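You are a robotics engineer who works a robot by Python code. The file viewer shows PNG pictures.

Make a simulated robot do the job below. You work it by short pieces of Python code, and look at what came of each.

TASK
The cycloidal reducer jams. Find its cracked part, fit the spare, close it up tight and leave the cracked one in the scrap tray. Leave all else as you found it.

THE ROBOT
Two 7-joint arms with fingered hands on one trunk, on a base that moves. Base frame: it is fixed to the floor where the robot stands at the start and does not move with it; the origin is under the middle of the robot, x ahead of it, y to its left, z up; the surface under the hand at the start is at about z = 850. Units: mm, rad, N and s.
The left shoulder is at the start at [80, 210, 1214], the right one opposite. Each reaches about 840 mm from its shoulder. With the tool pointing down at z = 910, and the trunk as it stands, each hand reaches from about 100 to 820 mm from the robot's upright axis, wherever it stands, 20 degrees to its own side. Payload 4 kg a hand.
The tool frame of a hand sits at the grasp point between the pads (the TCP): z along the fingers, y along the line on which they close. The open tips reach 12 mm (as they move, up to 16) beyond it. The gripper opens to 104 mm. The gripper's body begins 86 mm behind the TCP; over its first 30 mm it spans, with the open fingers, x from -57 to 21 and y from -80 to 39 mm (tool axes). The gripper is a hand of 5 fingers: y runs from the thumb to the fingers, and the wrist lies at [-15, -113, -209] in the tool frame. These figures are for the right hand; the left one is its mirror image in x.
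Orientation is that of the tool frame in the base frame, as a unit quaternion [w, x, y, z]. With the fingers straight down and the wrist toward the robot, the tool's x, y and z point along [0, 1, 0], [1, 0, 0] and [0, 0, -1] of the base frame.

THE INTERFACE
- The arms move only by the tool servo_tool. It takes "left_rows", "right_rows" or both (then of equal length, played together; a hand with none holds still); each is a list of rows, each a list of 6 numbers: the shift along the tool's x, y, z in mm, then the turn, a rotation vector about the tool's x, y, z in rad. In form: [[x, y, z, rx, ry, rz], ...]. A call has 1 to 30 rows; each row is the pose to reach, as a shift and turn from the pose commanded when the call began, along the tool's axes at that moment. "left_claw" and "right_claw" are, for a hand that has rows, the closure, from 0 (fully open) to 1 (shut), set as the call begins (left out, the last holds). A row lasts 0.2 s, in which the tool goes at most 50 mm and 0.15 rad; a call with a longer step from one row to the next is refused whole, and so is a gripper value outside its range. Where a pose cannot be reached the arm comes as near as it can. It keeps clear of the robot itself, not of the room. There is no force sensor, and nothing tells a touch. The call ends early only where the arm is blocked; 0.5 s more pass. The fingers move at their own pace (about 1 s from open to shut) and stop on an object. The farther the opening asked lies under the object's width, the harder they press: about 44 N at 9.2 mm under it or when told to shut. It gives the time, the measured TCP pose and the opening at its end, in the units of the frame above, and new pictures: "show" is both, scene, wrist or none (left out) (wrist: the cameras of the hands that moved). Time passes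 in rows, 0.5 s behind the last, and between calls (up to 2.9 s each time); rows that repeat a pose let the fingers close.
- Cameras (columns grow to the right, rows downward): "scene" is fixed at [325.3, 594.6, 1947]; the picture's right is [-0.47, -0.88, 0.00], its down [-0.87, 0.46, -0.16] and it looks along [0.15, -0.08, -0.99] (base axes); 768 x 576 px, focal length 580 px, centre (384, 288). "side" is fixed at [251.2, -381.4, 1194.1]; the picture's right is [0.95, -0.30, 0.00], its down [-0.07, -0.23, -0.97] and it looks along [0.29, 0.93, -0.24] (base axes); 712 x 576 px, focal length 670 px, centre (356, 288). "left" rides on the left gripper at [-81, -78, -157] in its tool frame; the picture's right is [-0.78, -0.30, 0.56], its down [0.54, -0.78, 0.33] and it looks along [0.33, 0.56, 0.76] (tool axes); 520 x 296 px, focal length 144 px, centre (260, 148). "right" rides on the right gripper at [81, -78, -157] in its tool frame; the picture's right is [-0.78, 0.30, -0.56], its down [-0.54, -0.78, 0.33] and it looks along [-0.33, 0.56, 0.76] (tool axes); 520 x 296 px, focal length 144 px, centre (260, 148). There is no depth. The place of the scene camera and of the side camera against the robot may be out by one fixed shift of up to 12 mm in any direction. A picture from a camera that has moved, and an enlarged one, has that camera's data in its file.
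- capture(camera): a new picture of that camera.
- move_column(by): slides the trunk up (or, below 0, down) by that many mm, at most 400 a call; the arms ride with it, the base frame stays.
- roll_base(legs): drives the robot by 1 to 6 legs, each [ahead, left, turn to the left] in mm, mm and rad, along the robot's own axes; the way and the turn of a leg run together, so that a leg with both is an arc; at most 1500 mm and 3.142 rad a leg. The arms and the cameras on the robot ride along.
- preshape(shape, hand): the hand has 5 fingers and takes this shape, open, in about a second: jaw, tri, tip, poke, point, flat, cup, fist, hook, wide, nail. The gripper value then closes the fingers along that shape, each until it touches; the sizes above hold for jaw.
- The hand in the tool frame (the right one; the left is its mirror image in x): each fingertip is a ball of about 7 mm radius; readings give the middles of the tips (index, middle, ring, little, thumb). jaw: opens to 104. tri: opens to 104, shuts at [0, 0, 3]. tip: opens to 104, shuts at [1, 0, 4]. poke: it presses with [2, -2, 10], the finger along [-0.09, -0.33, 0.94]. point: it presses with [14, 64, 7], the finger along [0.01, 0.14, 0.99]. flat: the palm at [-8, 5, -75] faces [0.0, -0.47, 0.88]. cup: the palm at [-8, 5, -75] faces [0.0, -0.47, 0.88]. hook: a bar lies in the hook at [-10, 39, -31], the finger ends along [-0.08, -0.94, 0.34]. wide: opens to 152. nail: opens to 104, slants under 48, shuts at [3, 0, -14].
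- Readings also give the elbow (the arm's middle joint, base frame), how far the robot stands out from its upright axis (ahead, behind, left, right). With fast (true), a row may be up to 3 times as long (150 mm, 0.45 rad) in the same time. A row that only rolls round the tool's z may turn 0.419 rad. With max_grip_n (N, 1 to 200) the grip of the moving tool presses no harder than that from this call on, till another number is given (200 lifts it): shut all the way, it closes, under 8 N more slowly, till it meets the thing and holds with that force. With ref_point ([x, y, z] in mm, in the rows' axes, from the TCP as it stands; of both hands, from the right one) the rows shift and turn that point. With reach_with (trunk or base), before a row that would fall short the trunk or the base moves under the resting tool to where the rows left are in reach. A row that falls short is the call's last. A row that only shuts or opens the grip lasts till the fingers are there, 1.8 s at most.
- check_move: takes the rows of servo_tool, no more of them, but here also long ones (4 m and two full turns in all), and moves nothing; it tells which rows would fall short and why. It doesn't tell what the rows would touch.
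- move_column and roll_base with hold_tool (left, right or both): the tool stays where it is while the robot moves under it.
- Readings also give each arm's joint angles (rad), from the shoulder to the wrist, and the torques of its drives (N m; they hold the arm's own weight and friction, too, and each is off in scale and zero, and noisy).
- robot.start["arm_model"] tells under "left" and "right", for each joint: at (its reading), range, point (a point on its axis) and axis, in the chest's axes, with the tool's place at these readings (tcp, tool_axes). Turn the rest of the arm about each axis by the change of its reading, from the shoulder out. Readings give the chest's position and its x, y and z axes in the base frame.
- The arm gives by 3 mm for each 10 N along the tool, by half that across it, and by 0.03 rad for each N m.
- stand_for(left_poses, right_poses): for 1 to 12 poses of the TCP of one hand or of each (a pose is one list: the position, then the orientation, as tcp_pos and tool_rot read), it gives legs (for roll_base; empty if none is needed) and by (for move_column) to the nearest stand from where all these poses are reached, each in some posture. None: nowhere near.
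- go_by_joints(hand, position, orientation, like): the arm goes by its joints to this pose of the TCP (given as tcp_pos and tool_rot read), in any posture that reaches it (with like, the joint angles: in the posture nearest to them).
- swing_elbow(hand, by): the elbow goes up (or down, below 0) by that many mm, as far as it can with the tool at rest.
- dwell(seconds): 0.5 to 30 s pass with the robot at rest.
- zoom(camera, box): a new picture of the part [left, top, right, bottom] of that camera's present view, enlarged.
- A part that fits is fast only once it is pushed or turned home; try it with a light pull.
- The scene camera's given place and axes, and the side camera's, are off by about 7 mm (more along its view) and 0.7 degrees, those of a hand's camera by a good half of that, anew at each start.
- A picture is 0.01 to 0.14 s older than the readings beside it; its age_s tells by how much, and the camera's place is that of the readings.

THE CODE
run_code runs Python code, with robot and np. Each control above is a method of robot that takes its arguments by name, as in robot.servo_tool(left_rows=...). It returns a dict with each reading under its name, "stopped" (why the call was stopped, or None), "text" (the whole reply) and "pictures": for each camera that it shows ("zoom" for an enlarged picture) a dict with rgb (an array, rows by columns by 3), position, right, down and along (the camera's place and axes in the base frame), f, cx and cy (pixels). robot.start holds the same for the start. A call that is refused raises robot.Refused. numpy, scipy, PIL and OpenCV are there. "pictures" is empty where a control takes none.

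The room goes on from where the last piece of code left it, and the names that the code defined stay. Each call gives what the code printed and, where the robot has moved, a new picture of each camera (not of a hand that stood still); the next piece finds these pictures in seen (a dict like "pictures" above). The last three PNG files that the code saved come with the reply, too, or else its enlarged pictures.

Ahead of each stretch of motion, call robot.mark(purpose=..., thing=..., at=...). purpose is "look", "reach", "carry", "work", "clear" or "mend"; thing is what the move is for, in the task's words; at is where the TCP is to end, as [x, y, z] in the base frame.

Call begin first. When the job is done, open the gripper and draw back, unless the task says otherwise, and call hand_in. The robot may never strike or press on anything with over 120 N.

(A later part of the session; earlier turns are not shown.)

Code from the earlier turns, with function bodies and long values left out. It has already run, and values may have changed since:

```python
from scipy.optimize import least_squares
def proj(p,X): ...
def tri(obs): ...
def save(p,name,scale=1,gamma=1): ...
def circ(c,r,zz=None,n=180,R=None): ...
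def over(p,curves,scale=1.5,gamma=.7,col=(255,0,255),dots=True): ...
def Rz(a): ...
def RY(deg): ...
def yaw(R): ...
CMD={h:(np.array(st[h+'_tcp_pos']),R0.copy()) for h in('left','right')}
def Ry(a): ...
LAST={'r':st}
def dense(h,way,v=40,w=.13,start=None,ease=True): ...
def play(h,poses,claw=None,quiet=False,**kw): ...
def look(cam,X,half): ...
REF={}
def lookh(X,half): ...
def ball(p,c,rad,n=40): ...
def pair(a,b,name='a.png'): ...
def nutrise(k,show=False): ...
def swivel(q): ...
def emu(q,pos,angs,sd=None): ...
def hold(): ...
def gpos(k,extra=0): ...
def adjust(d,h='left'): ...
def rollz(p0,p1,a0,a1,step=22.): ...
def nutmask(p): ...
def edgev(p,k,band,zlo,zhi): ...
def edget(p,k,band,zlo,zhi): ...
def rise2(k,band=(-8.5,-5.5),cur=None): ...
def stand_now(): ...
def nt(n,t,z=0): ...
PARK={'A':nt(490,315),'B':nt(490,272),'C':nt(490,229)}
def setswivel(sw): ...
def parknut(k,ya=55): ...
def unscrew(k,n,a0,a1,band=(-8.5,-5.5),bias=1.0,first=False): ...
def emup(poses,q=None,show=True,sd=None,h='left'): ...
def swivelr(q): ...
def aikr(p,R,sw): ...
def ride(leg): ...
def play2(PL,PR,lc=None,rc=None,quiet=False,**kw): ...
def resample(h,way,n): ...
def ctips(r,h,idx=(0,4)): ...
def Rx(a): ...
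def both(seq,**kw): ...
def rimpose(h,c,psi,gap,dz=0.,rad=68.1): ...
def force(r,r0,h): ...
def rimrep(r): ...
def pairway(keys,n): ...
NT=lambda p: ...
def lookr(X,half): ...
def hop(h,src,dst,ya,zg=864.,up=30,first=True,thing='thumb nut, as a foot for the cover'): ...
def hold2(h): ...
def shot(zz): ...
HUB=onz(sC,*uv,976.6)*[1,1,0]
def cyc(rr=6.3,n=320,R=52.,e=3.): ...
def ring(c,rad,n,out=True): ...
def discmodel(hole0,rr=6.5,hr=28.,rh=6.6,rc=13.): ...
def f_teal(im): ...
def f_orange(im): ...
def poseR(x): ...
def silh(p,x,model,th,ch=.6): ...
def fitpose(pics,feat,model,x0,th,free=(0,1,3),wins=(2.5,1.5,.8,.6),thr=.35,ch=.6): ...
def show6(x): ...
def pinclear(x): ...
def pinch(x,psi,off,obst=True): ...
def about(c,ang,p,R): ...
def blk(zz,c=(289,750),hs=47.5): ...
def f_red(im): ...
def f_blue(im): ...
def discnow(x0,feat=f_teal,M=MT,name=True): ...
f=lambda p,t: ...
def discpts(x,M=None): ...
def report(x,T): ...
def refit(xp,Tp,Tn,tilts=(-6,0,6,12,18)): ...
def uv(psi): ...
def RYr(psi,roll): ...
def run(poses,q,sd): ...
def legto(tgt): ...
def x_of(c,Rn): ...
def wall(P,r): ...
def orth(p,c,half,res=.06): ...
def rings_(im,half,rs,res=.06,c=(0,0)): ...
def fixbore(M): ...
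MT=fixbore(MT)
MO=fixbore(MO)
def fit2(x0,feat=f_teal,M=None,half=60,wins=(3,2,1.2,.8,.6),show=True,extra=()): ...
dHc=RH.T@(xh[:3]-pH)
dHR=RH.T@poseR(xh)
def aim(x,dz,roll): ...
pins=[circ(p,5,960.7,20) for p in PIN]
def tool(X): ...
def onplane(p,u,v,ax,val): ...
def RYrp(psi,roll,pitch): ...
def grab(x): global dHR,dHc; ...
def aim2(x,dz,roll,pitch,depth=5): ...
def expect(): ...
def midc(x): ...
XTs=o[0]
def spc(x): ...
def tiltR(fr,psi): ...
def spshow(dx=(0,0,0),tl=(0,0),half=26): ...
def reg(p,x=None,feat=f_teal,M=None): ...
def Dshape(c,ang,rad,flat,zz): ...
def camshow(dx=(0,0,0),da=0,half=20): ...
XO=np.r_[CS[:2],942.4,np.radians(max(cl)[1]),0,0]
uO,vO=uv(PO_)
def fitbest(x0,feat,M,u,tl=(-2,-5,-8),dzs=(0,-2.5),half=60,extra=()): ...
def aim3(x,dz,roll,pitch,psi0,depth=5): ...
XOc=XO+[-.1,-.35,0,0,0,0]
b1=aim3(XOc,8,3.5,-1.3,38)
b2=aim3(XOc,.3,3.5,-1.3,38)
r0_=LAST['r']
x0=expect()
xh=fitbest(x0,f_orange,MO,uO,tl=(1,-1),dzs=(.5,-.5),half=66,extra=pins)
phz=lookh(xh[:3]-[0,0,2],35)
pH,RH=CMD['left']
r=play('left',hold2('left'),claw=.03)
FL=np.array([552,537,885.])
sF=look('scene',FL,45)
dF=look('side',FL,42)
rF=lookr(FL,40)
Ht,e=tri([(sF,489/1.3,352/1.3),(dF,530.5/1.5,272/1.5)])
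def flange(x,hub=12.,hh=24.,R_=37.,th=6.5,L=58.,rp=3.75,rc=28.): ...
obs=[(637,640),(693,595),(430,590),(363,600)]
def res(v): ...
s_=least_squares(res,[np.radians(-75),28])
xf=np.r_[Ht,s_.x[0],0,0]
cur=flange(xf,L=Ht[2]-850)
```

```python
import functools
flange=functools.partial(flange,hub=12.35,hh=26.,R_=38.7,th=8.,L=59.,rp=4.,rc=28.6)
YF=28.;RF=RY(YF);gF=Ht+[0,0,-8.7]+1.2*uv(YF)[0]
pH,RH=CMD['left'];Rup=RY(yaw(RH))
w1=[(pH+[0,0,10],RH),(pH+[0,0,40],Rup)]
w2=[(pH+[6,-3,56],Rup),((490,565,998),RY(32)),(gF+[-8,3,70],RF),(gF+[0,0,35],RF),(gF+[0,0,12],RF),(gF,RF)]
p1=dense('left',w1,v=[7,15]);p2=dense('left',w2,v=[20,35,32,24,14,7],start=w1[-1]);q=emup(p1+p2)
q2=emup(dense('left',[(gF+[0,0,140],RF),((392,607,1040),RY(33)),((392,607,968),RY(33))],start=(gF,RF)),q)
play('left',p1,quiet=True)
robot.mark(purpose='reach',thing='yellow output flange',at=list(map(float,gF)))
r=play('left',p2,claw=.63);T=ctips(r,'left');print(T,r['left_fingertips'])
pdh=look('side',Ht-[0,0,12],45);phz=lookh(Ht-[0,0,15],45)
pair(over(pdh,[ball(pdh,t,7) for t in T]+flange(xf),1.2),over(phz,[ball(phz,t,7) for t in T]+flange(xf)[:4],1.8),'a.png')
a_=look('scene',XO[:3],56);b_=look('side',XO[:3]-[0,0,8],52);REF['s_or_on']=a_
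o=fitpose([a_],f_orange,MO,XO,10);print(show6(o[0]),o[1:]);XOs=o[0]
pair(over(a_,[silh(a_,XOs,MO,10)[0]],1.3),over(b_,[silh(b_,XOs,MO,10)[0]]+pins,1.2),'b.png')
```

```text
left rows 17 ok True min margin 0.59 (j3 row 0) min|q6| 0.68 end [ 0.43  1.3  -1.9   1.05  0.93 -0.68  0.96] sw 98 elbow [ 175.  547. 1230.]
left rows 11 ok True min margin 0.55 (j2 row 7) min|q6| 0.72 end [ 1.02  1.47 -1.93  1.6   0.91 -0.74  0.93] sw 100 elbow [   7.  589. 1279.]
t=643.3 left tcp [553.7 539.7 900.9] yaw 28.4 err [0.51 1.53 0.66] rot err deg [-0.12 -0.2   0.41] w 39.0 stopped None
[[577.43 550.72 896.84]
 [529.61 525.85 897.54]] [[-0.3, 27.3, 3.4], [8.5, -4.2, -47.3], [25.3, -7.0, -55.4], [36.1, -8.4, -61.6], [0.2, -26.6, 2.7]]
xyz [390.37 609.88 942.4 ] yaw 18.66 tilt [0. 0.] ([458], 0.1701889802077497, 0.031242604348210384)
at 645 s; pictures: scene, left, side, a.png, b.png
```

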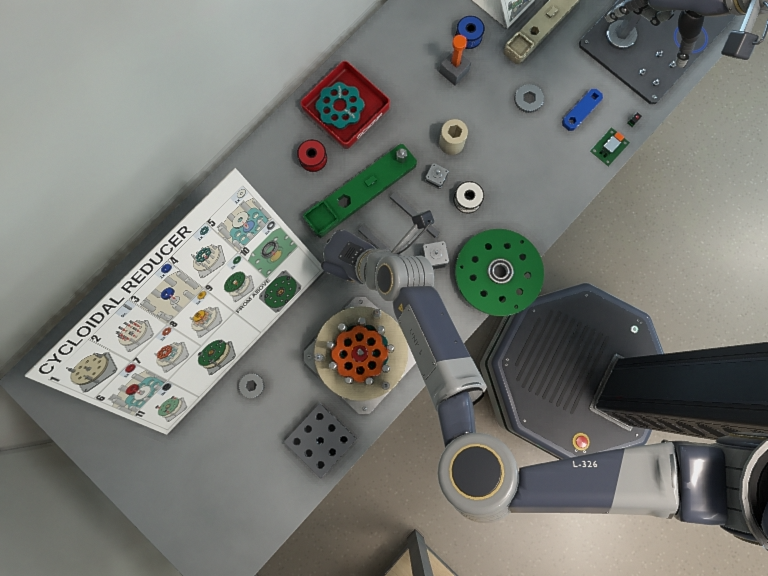

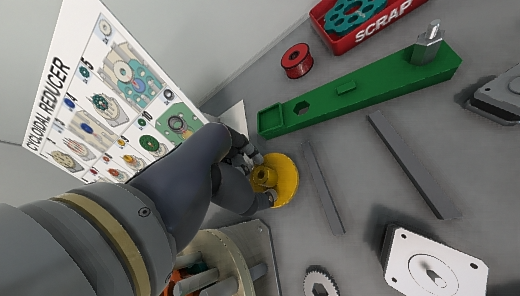

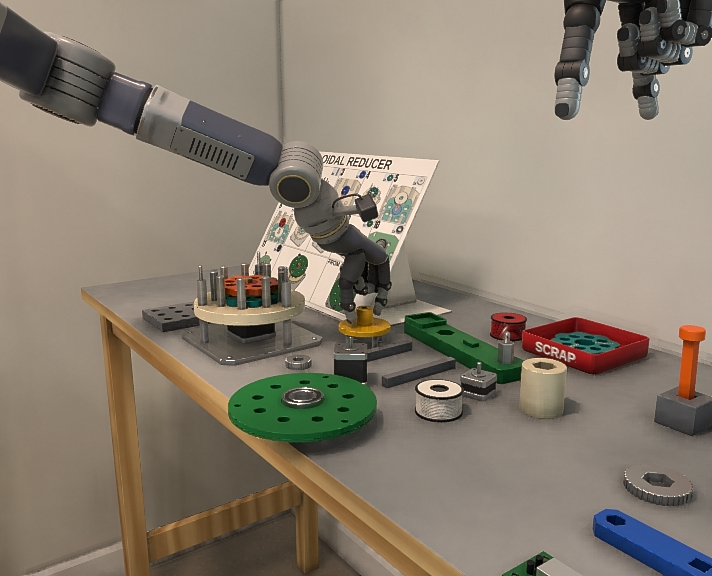

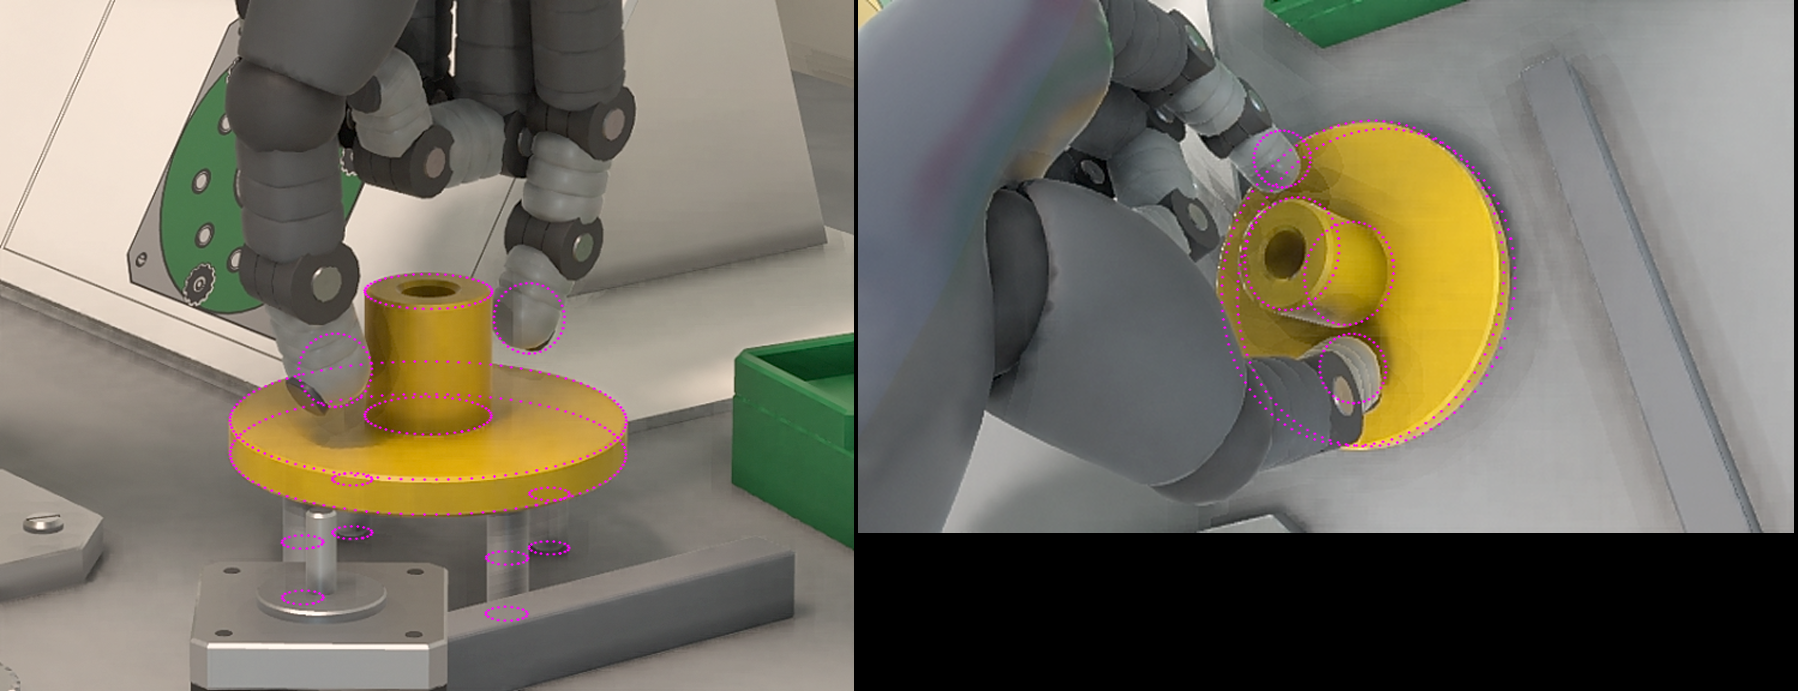

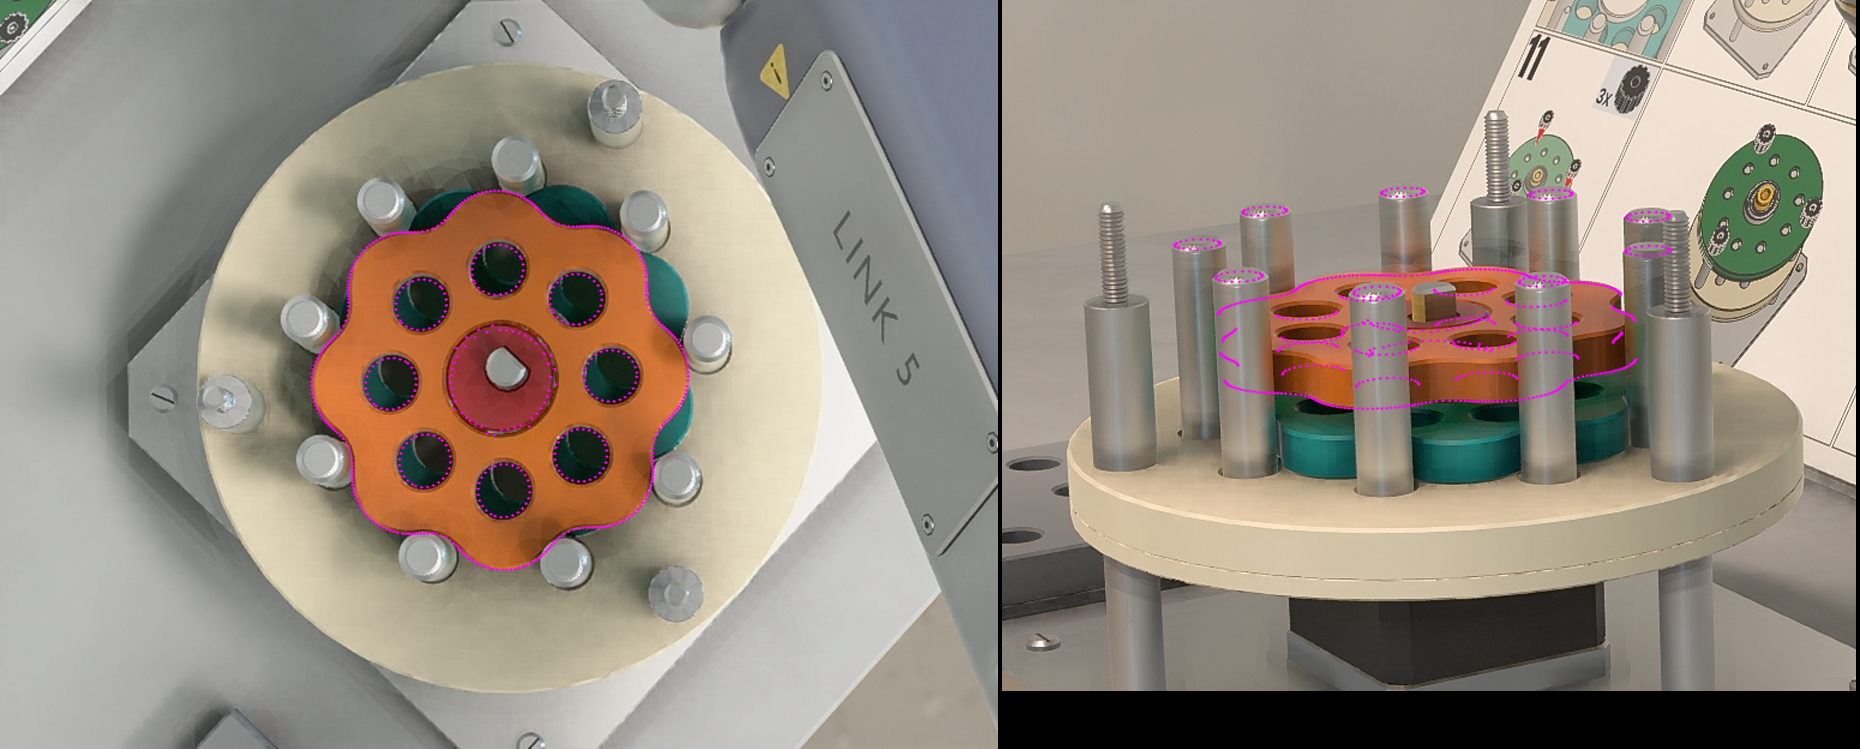

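```python
o=fitpose([REF['s_cam_on']],f_teal,MT,XTs,10);print(show6(o[0]),o[1:]);XTs=o[0]
gF=gF-.8*uv(YF)[1];play('left',[(gF,RF)],quiet=True)
robot.mark(purpose='carry',thing='yellow output flange',at=[392.,607.,968.])
r=play('left',hold2('left'),claw=1,max_grip_n=9);print(r['left_fingertips']);assert r['left_width']>15
grab(xf)
r=play('left',dense('left',[(gF+[0,0,8],RF),(gF+[0,0,75],RF),(gF+[-12,5,140],RF)],v=[5,18,22]));print(r['left_fingertips'])
def f_yel(im): im=im.astype(np.float32);return np.clip((((im[...,0]+im[...,1])/2-im[...,2])/(im.sum(2)/3+12)-.3)*1.6,0,1)
MF=ring((0,0),38.7,120);MH=ring((0,0),12.35,50)
def fitfl(x0,pics):
    R=poseR(x0);xp=x0.copy();xp[:3]=x0[:3]-26*R[:,2]
    o=fitpose(pics,f_yel,MF,xp,8,free=(0,1,2,4,5),wins=(3,2,1.2,.8,.6),thr=.25);x=o[0];x[:3]+=26*poseR(x)[:,2];print('flange',show6(x),o[1:]);return x
x0=expect();print('exp',show6(x0));a_=look('scene',x0[:3]-[0,0,26],50);b_=look('side',x0[:3]-[0,0,30],45)
xh=fitfl(x0,[a_,b_]);pair(over(a_,flange(xh)[:4],1),over(b_,flange(xh),1.5),'a.png')
```

```text
xyz [393.32 604.55 926.6 ] yaw 86.55 tilt [0. 0.] ([409], 0.20245849195371537, 0.1903568812797279)
t=648.5 left tcp [553.8 539.4 900.7] yaw 28.4 err [0.24 1.94 0.46] rot err deg [-0.12 -0.2   0.41] w 21.6 stopped None
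[[-0.3, 17.9, 3.5], [8.2, -2.7, -47.7], [24.0, -6.4, -57.3], [35.6, -7.7, -63.4], [0.1, -17.4, 2.3]]
t=651.0 left tcp [ 540.6  541.9 1041.4] yaw 28.4 err [-0.96 -0.56  1.16] rot err deg [-0.12 -0.2   0.41] w 20.4 stopped None
[[0.3, 16.6, 3.8], [8.0, -3.8, -58.4], [25.7, -4.7, -65.0], [35.6, -5.8, -70.3], [-0.7, -17.1, 3.1]]
exp xyz [ 540.13  542.6  1048.94] yaw -75.89 tilt [0. 0.]
flange xyz [ 540.7   541.32 1048.89] yaw -75.89 tilt [0.85 0.43] ([10, 87], 0.07239084400186897, 0.04563038112778637)
at 651 s; pictures: scene, left, side, a.png
```

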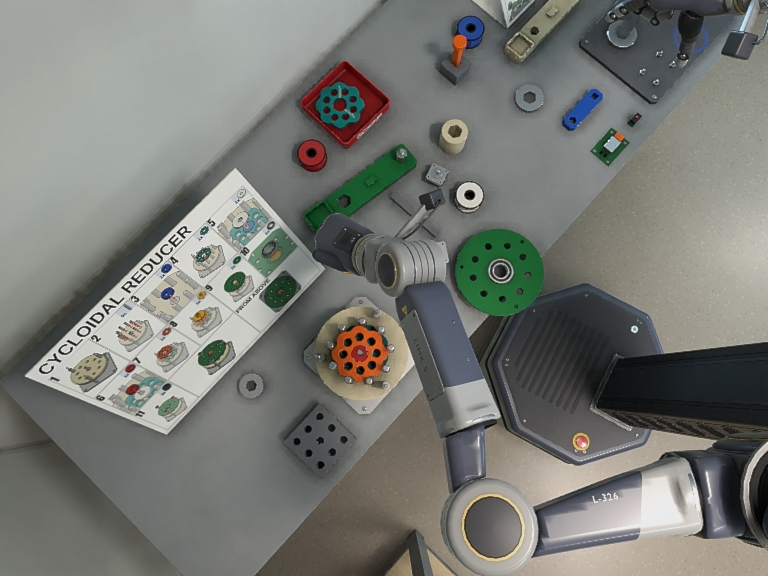

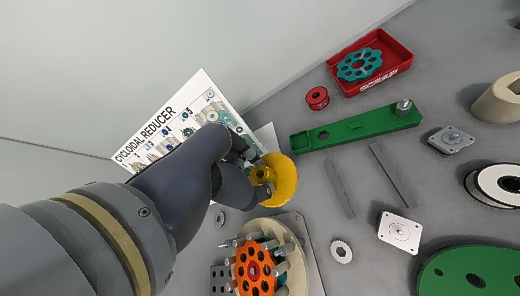

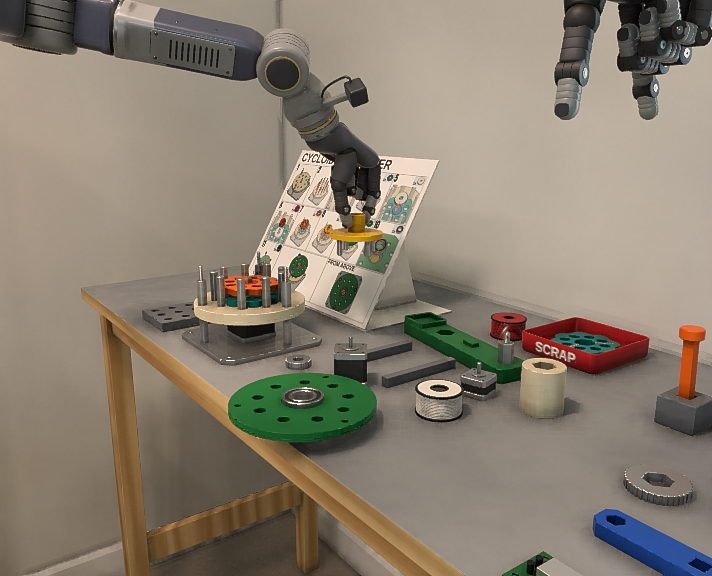

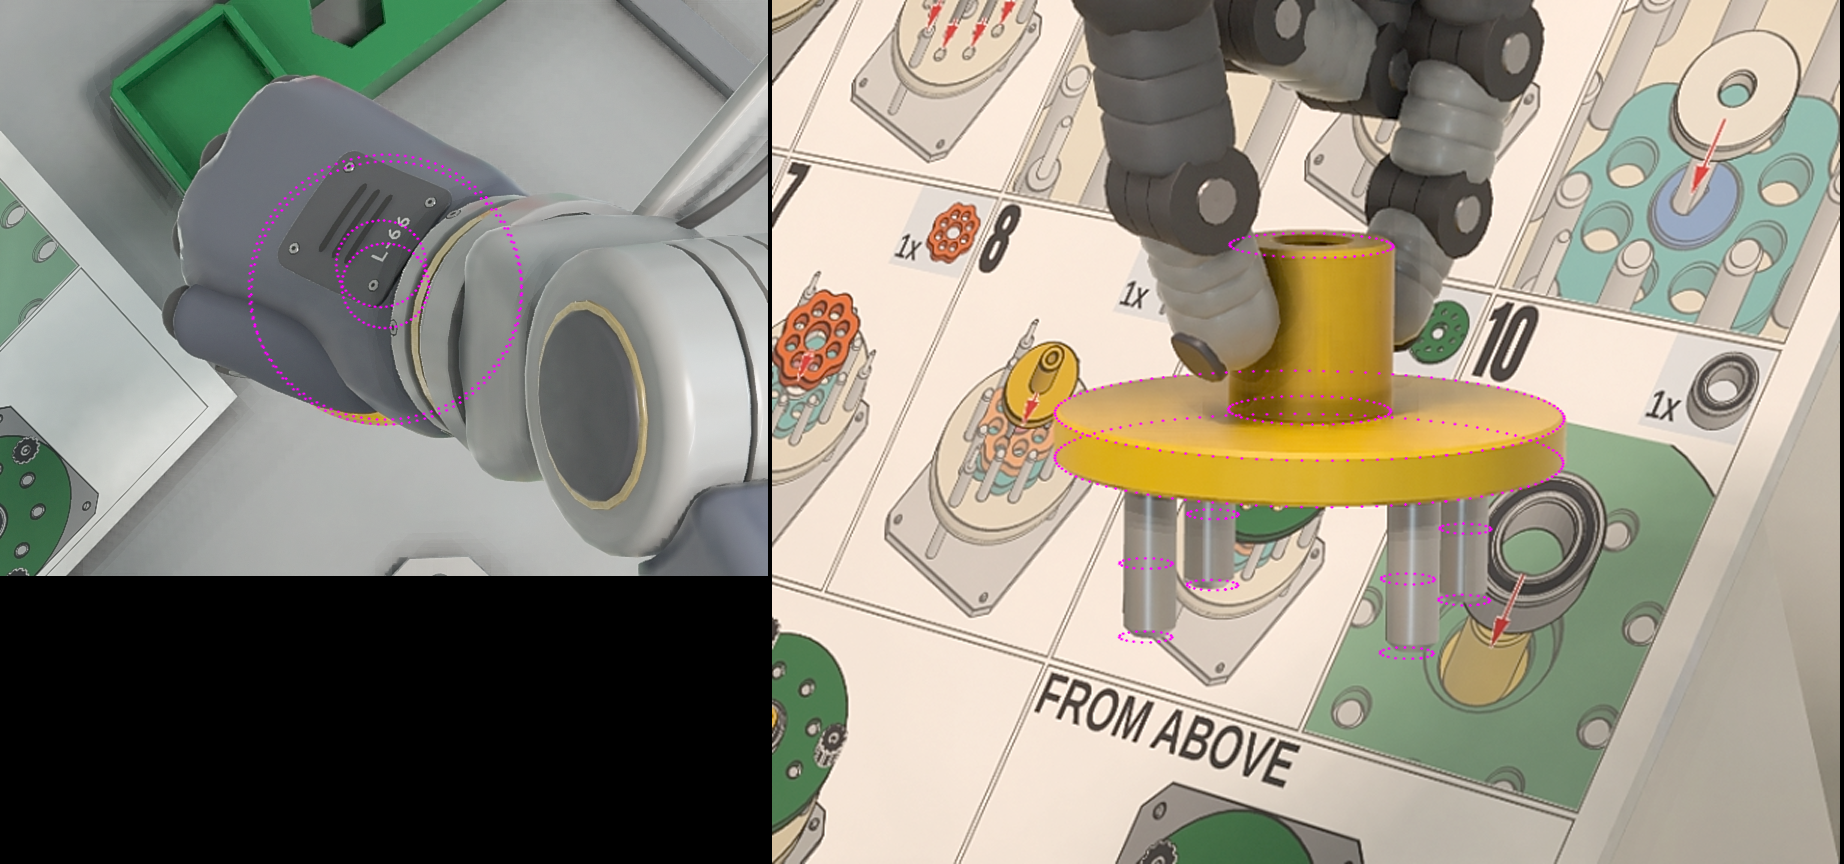

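```python
xh[3]=np.radians(-74.8);grab(xh)
XF=np.r_[(XOs[:2]+XTs[:2])/2,976.6,np.radians(18.85-90),0,0];print(show6(XF))
def aimF(x,dz,depth=50):
    """hand pose that stands the held flange plumb at x"""
    R=Rz(x[3])@dHR.T;return x[:3]+[0,0,dz]-R@dHc,R
gA,RA=aimF(XF,28);print(gA,yaw(RA))
way=[((470,572,1043),RY(30)),(gA+[8,-4,44],RA),(gA+[0,0,26],RA),(gA+[0,0,8],RA),(gA,RA)]
ps_=dense('left',way,v=[26,26,16,10,5]);q=emup(ps_)
r=play('left',ps_);print(r['left_fingertips'])
x0=expect();print('exp',show6(x0));a_=look('scene',x0[:3]-[0,0,26],56);b_=look('side',x0[:3]-[0,0,38],42)
xh=fitfl(x0,[a_,b_]);pair(over(a_,flange(xh)[:4],1),over(b_,flange(xh),1.5,gamma=.6),'a.png')
c_=reg(lookh(x0[:3]-[0,0,45],55),XOs,f_orange,MO);save(over(c_,flange(xh)+[silh(c_,XOs,MO,10)[0]],2.4,gamma=.6),'b.png')
```

```text
xyz [391.85 607.21 976.6 ] yaw -71.15 tilt [0. 0.]
[392.71 608.28 995.94] 31.649844265580064
left rows 12 ok True min margin 0.57 (j2 row 5) min|q6| 0.75 end [ 1.05  1.5  -1.88  1.62  1.02 -0.75  0.83] sw 99 elbow [  -0.  588. 1292.]
t=656.2 left tcp [392.9 609.2 994.4] yaw 31.9 err [ 0.19  0.92 -1.54] rot err deg [-0.03 -0.09  0.3 ] w 20.4 stopped None
[[0.3, 16.6, 3.8], [7.4, -1.8, -58.8], [25.7, -4.4, -65.5], [37.0, -4.6, -70.8], [-0.1, -17.6, 2.8]]
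exp xyz [ 391.85  607.21 1004.6 ] yaw -71.15 tilt [-0. -0.]
flange xyz [ 391.72  606.46 1003.58] yaw -71.15 tilt [0.11 0.2 ] ([8, 104], 0.07311008498831419, 0.025217407591089668)
reg [-0.7   1.01  0.  ] ([157], 0.36421219265031707, 0.09567585791536103)
at 658 s; pictures: scene, left, side, a.png, b.png
```

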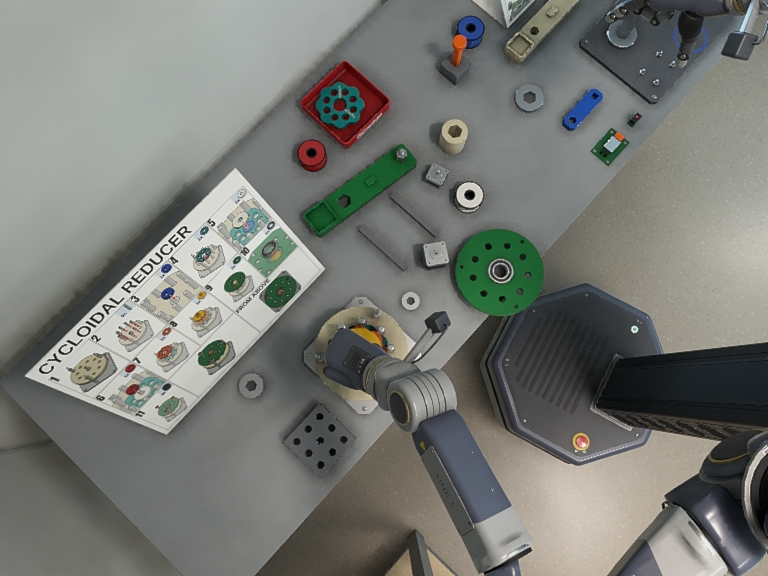

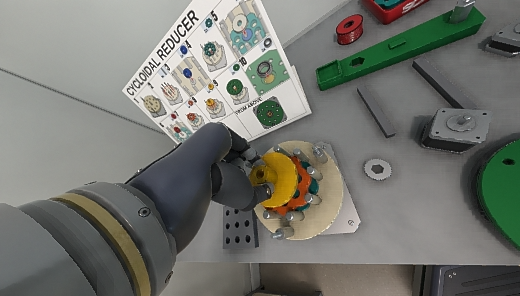

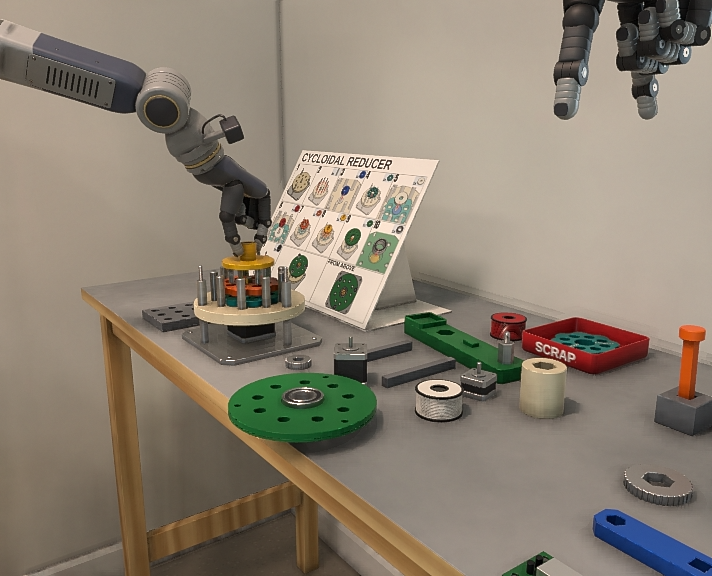

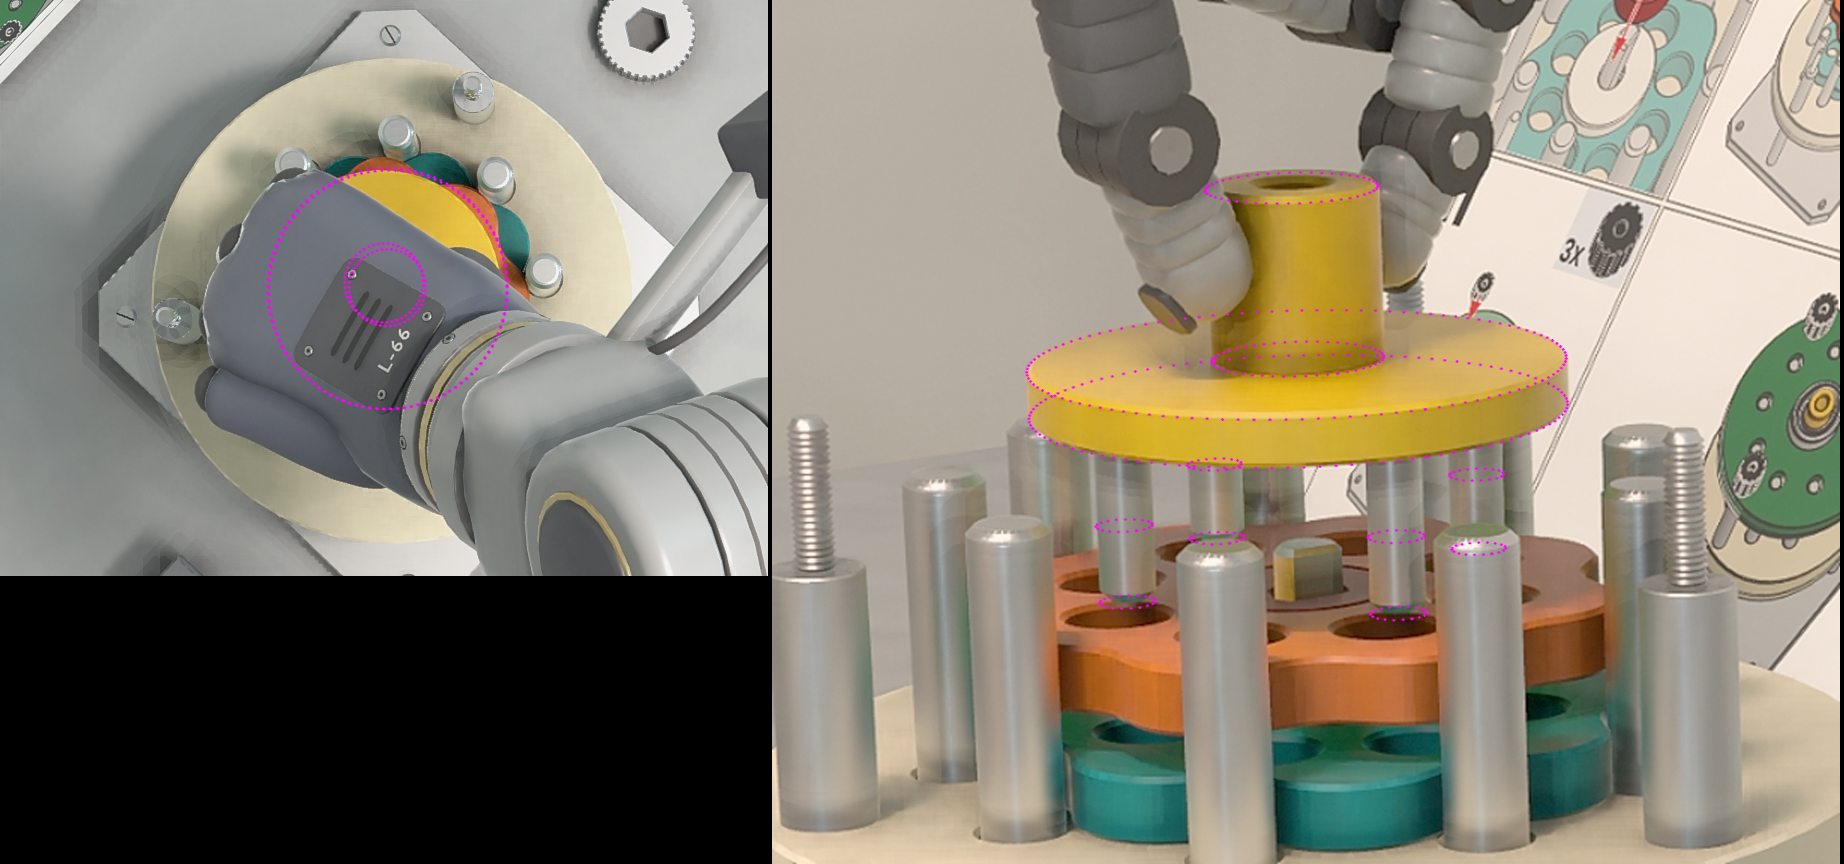

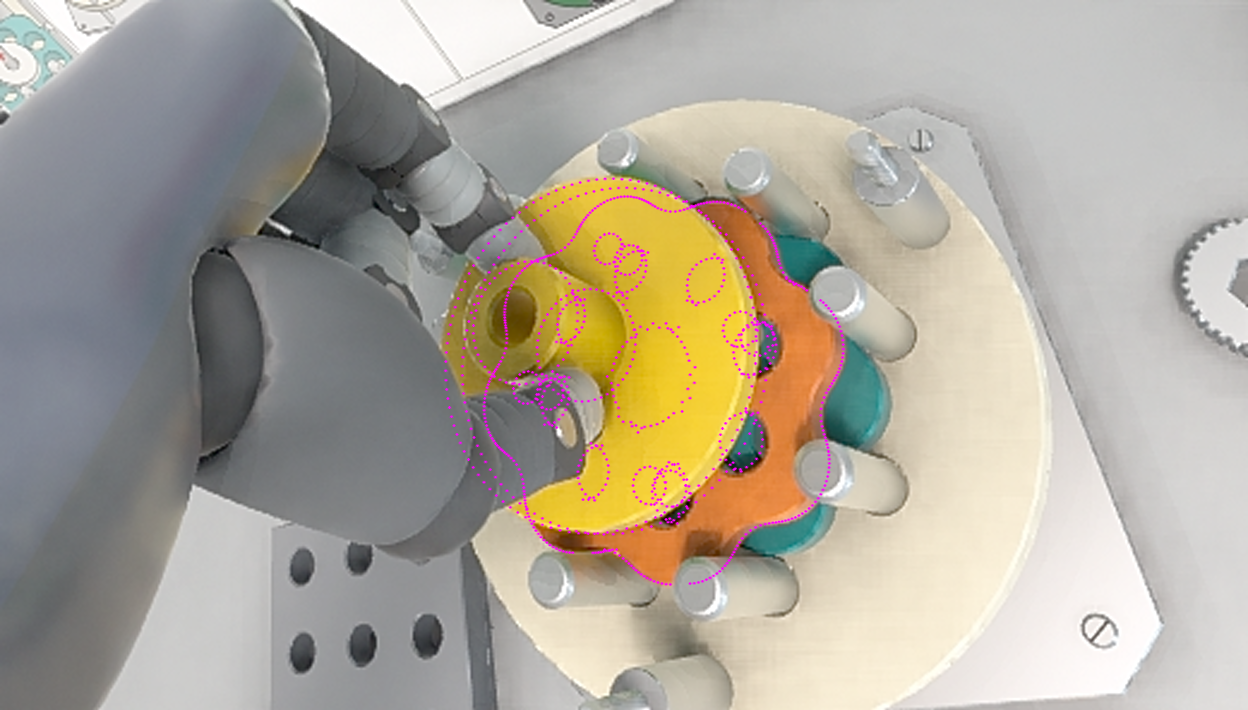

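```python
def f_yel(im): im=im.astype(np.float32);return np.clip(((np.minimum(im[...,0],im[...,1])-im[...,2])/(im.sum(2)/3+12)-.45)/.35,0,1)
a_=look('scene',x0[:3]-[-15,15,26],30)
xh=fitfl(xh,[a_,b_]);print('pins bottom centre',xh[:3]-58*poseR(xh)[:,2],XF[:2])
xh2=fitfl(xh,[c_,b_])
save(over(a_,flange(xh)[2:3],1.3),'a.png');save((f_yel(a_['rgb'])*255).astype(np.uint8),'b.png')
```

```text
flange xyz [ 392.33  608.81 1002.99] yaw -71.15 tilt [-0.23  0.28] ([34, 68], 0.05491537044898272, 0.01876424235970743)
pins bottom centre [392.04 608.57 944.99] [391.85 607.21]
flange xyz [ 392.3   608.62 1002.96] yaw -71.15 tilt [-0.41  0.33] ([53, 68], 0.10208793481276295, 0.020616243464265768)
at 660 s; pictures: a.png, b.png
```

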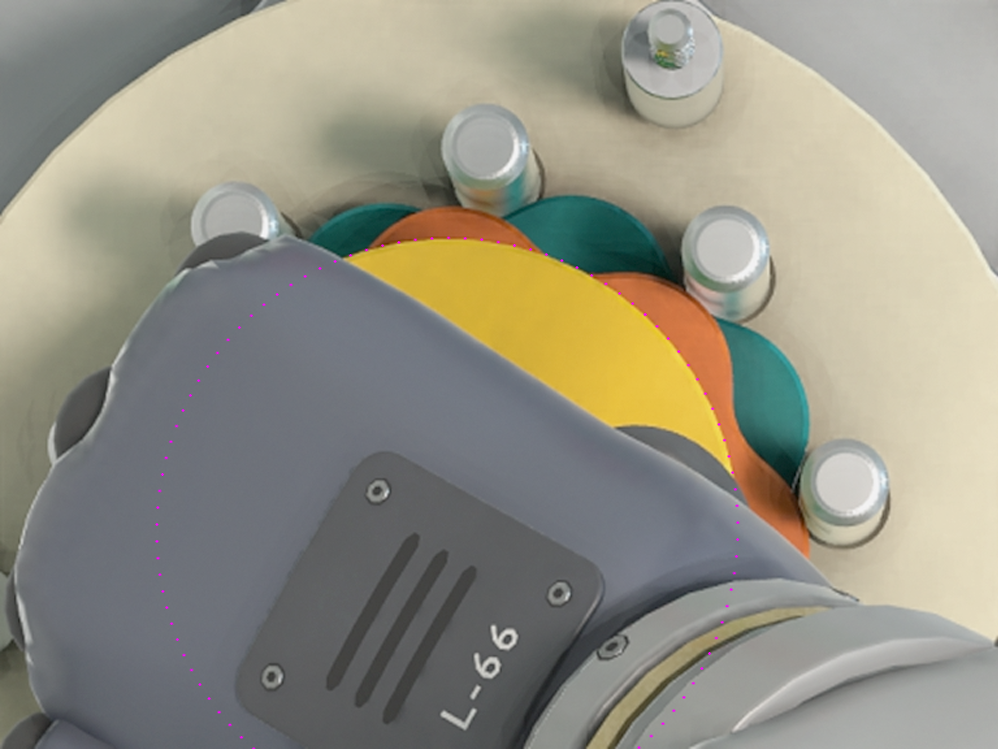

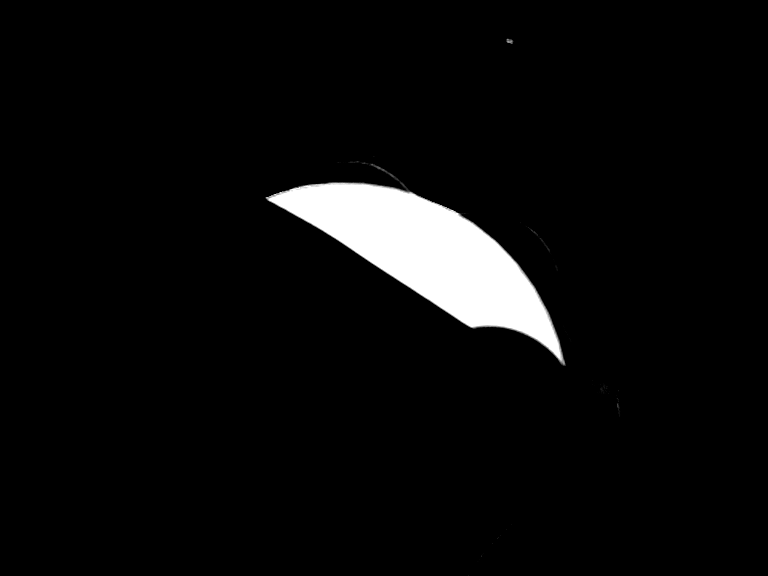

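```python
gB=gA+[-.2,-1.25,0]
r0_=LAST['r'];r=play('left',dense('left',[(gB-[0,0,1.5],RA),(gB-[0,0,7],RA),(gB-[0,0,16],RA)],v=[2,2.2,3]));print(r['left_fingertips'],force(r,r0_,'left'))
x0=xh.copy();x0[:3]+=[-.2,-1.25,-16];a_=look('scene',x0[:3]-[-15,15,26],30);b_=look('side',x0[:3]-[0,0,38],42)
xh=fitfl(x0,[a_,b_]);print('pins bottom centre',xh[:3]-58*poseR(xh)[:,2],XF[:2]);pair(over(a_,flange(xh)[2:3],1),over(b_,flange(xh),1.5,gamma=.6),'a.png')
```

```text
t=665.0 left tcp [391.5 607.4 979.3] yaw 31.8 err [-1.01  0.37 -0.64] rot err deg [-0.03 -0.09  0.2 ] w 20.5 stopped None
[[0.3, 16.6, 3.8], [7.4, -1.8, -58.8], [25.7, -4.4, -65.5], [37.0, -4.6, -70.8], [-0.1, -17.6, 2.8]] [-1.02 -0.85  1.21]
flange xyz [391.87 607.13 987.22] yaw -71.15 tilt [-0.22  0.24] ([34, 49], 0.07635372150807586, 0.019233335030350362)
pins bottom centre [391.63 606.9  929.22] [391.85 607.21]
at 665 s; pictures: scene, left, side, a.png
```

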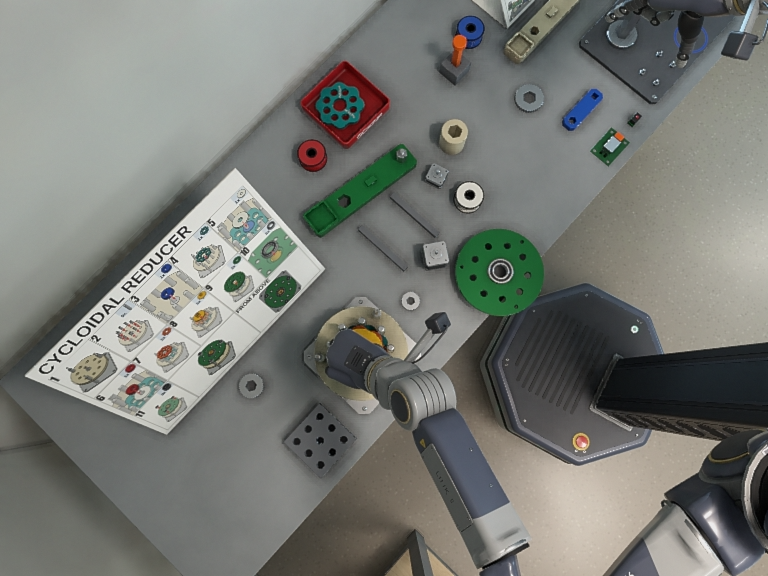

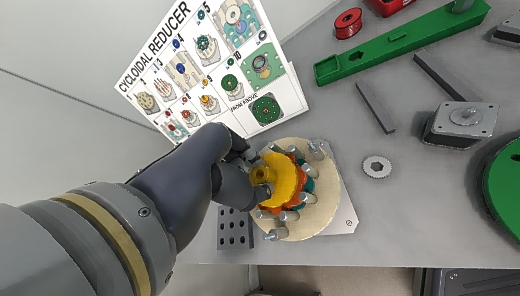

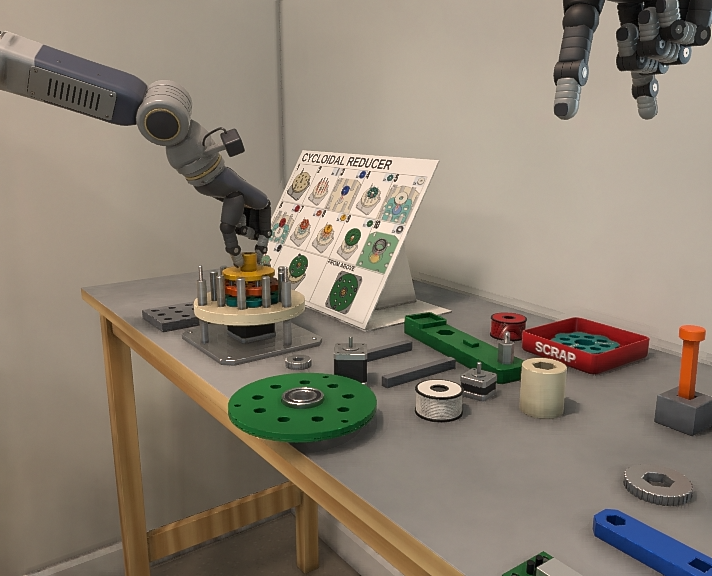

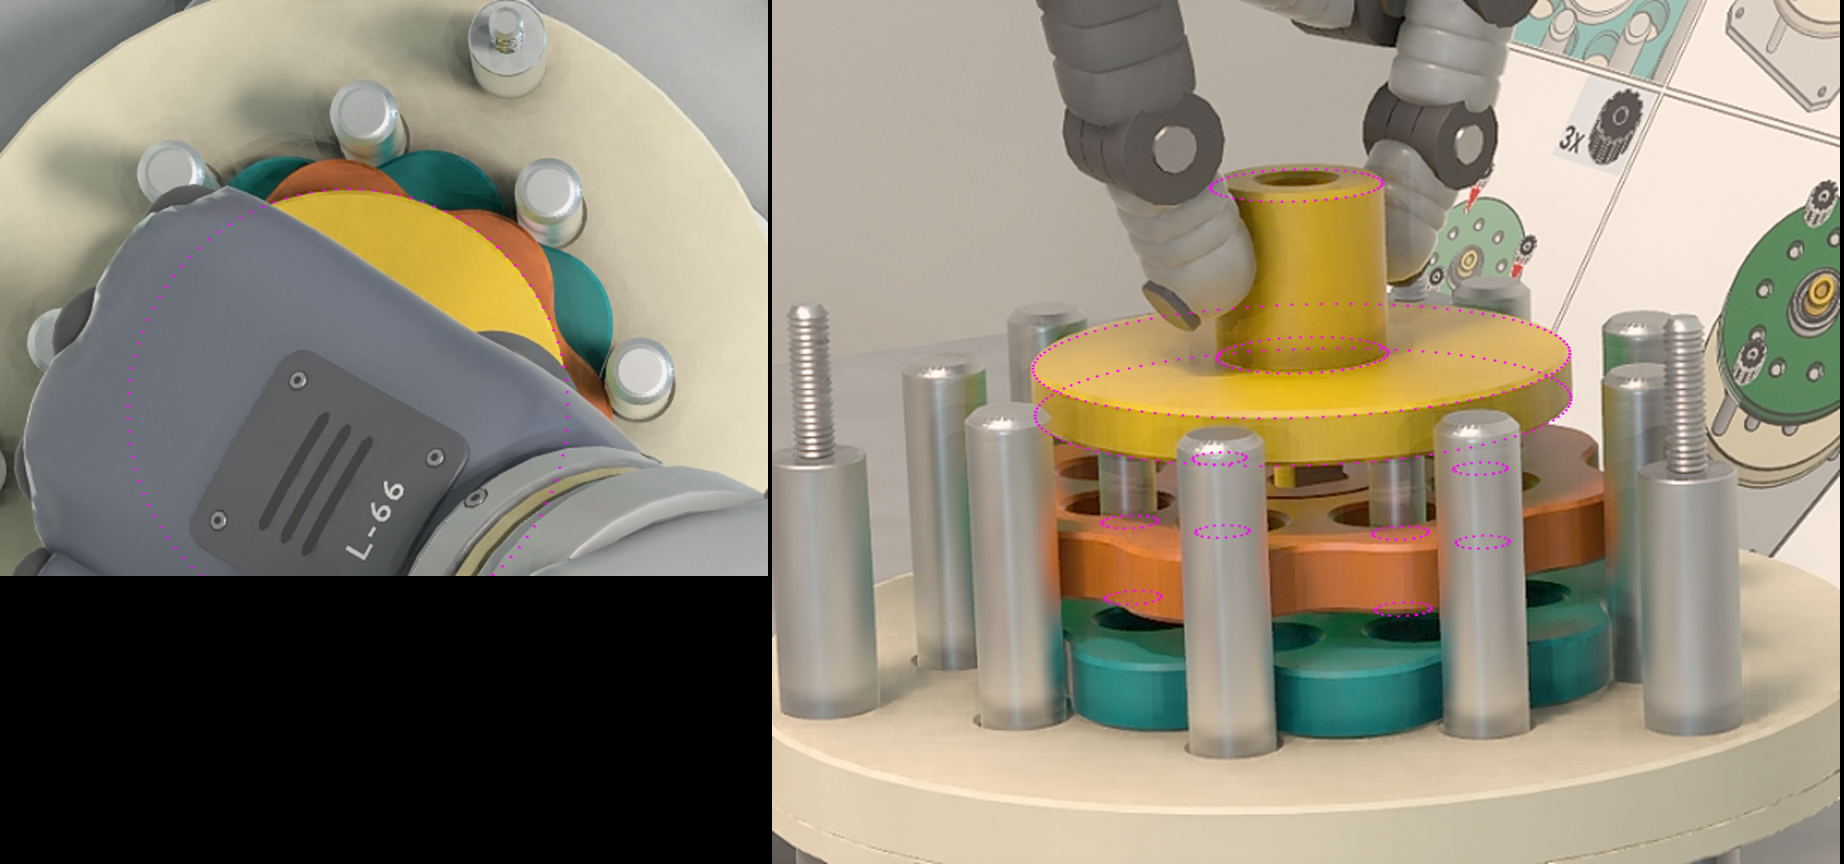

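```python
gB2=gB+[.1,.15,-16]
r0_=LAST['r'];r=play('left',dense('left',[(gB2-[0,0,6],RA),(gB2-[0,0,10.9],RA)],v=[1.5,1.7]));print(r['left_fingertips'],force(r,r0_,'left'))
x0=xh.copy();x0[:3]+=[.1,.15,-10.7];a_=look('scene',x0[:3]-[-15,15,26],30);b_=look('side',x0[:3]-[0,0,30],42)
xh=fitfl(x0,[a_,b_]);pair(over(a_,flange(xh)[2:3],1),over(b_,flange(xh)[:4],1.5,gamma=.6),'a.png')
```

```text
t=669.1 left tcp [394.2 607.2 969.3] yaw 31.8 err [1.59 0.02 0.26] rot err deg [-0.03 -0.09  0.2 ] w 20.5 stopped None
[[0.3, 16.6, 3.8], [7.4, -1.8, -58.8], [25.7, -4.4, -65.5], [37.0, -4.6, -70.8], [-0.1, -17.6, 2.8]] [ 0.13 -0.16 -0.95]
flange xyz [392.4  606.83 976.9 ] yaw -71.15 tilt [-0.46  0.21] ([33, 48], 0.0860004592115459, 0.005658920050808337)
at 669 s; pictures: scene, left, side, a.png
```

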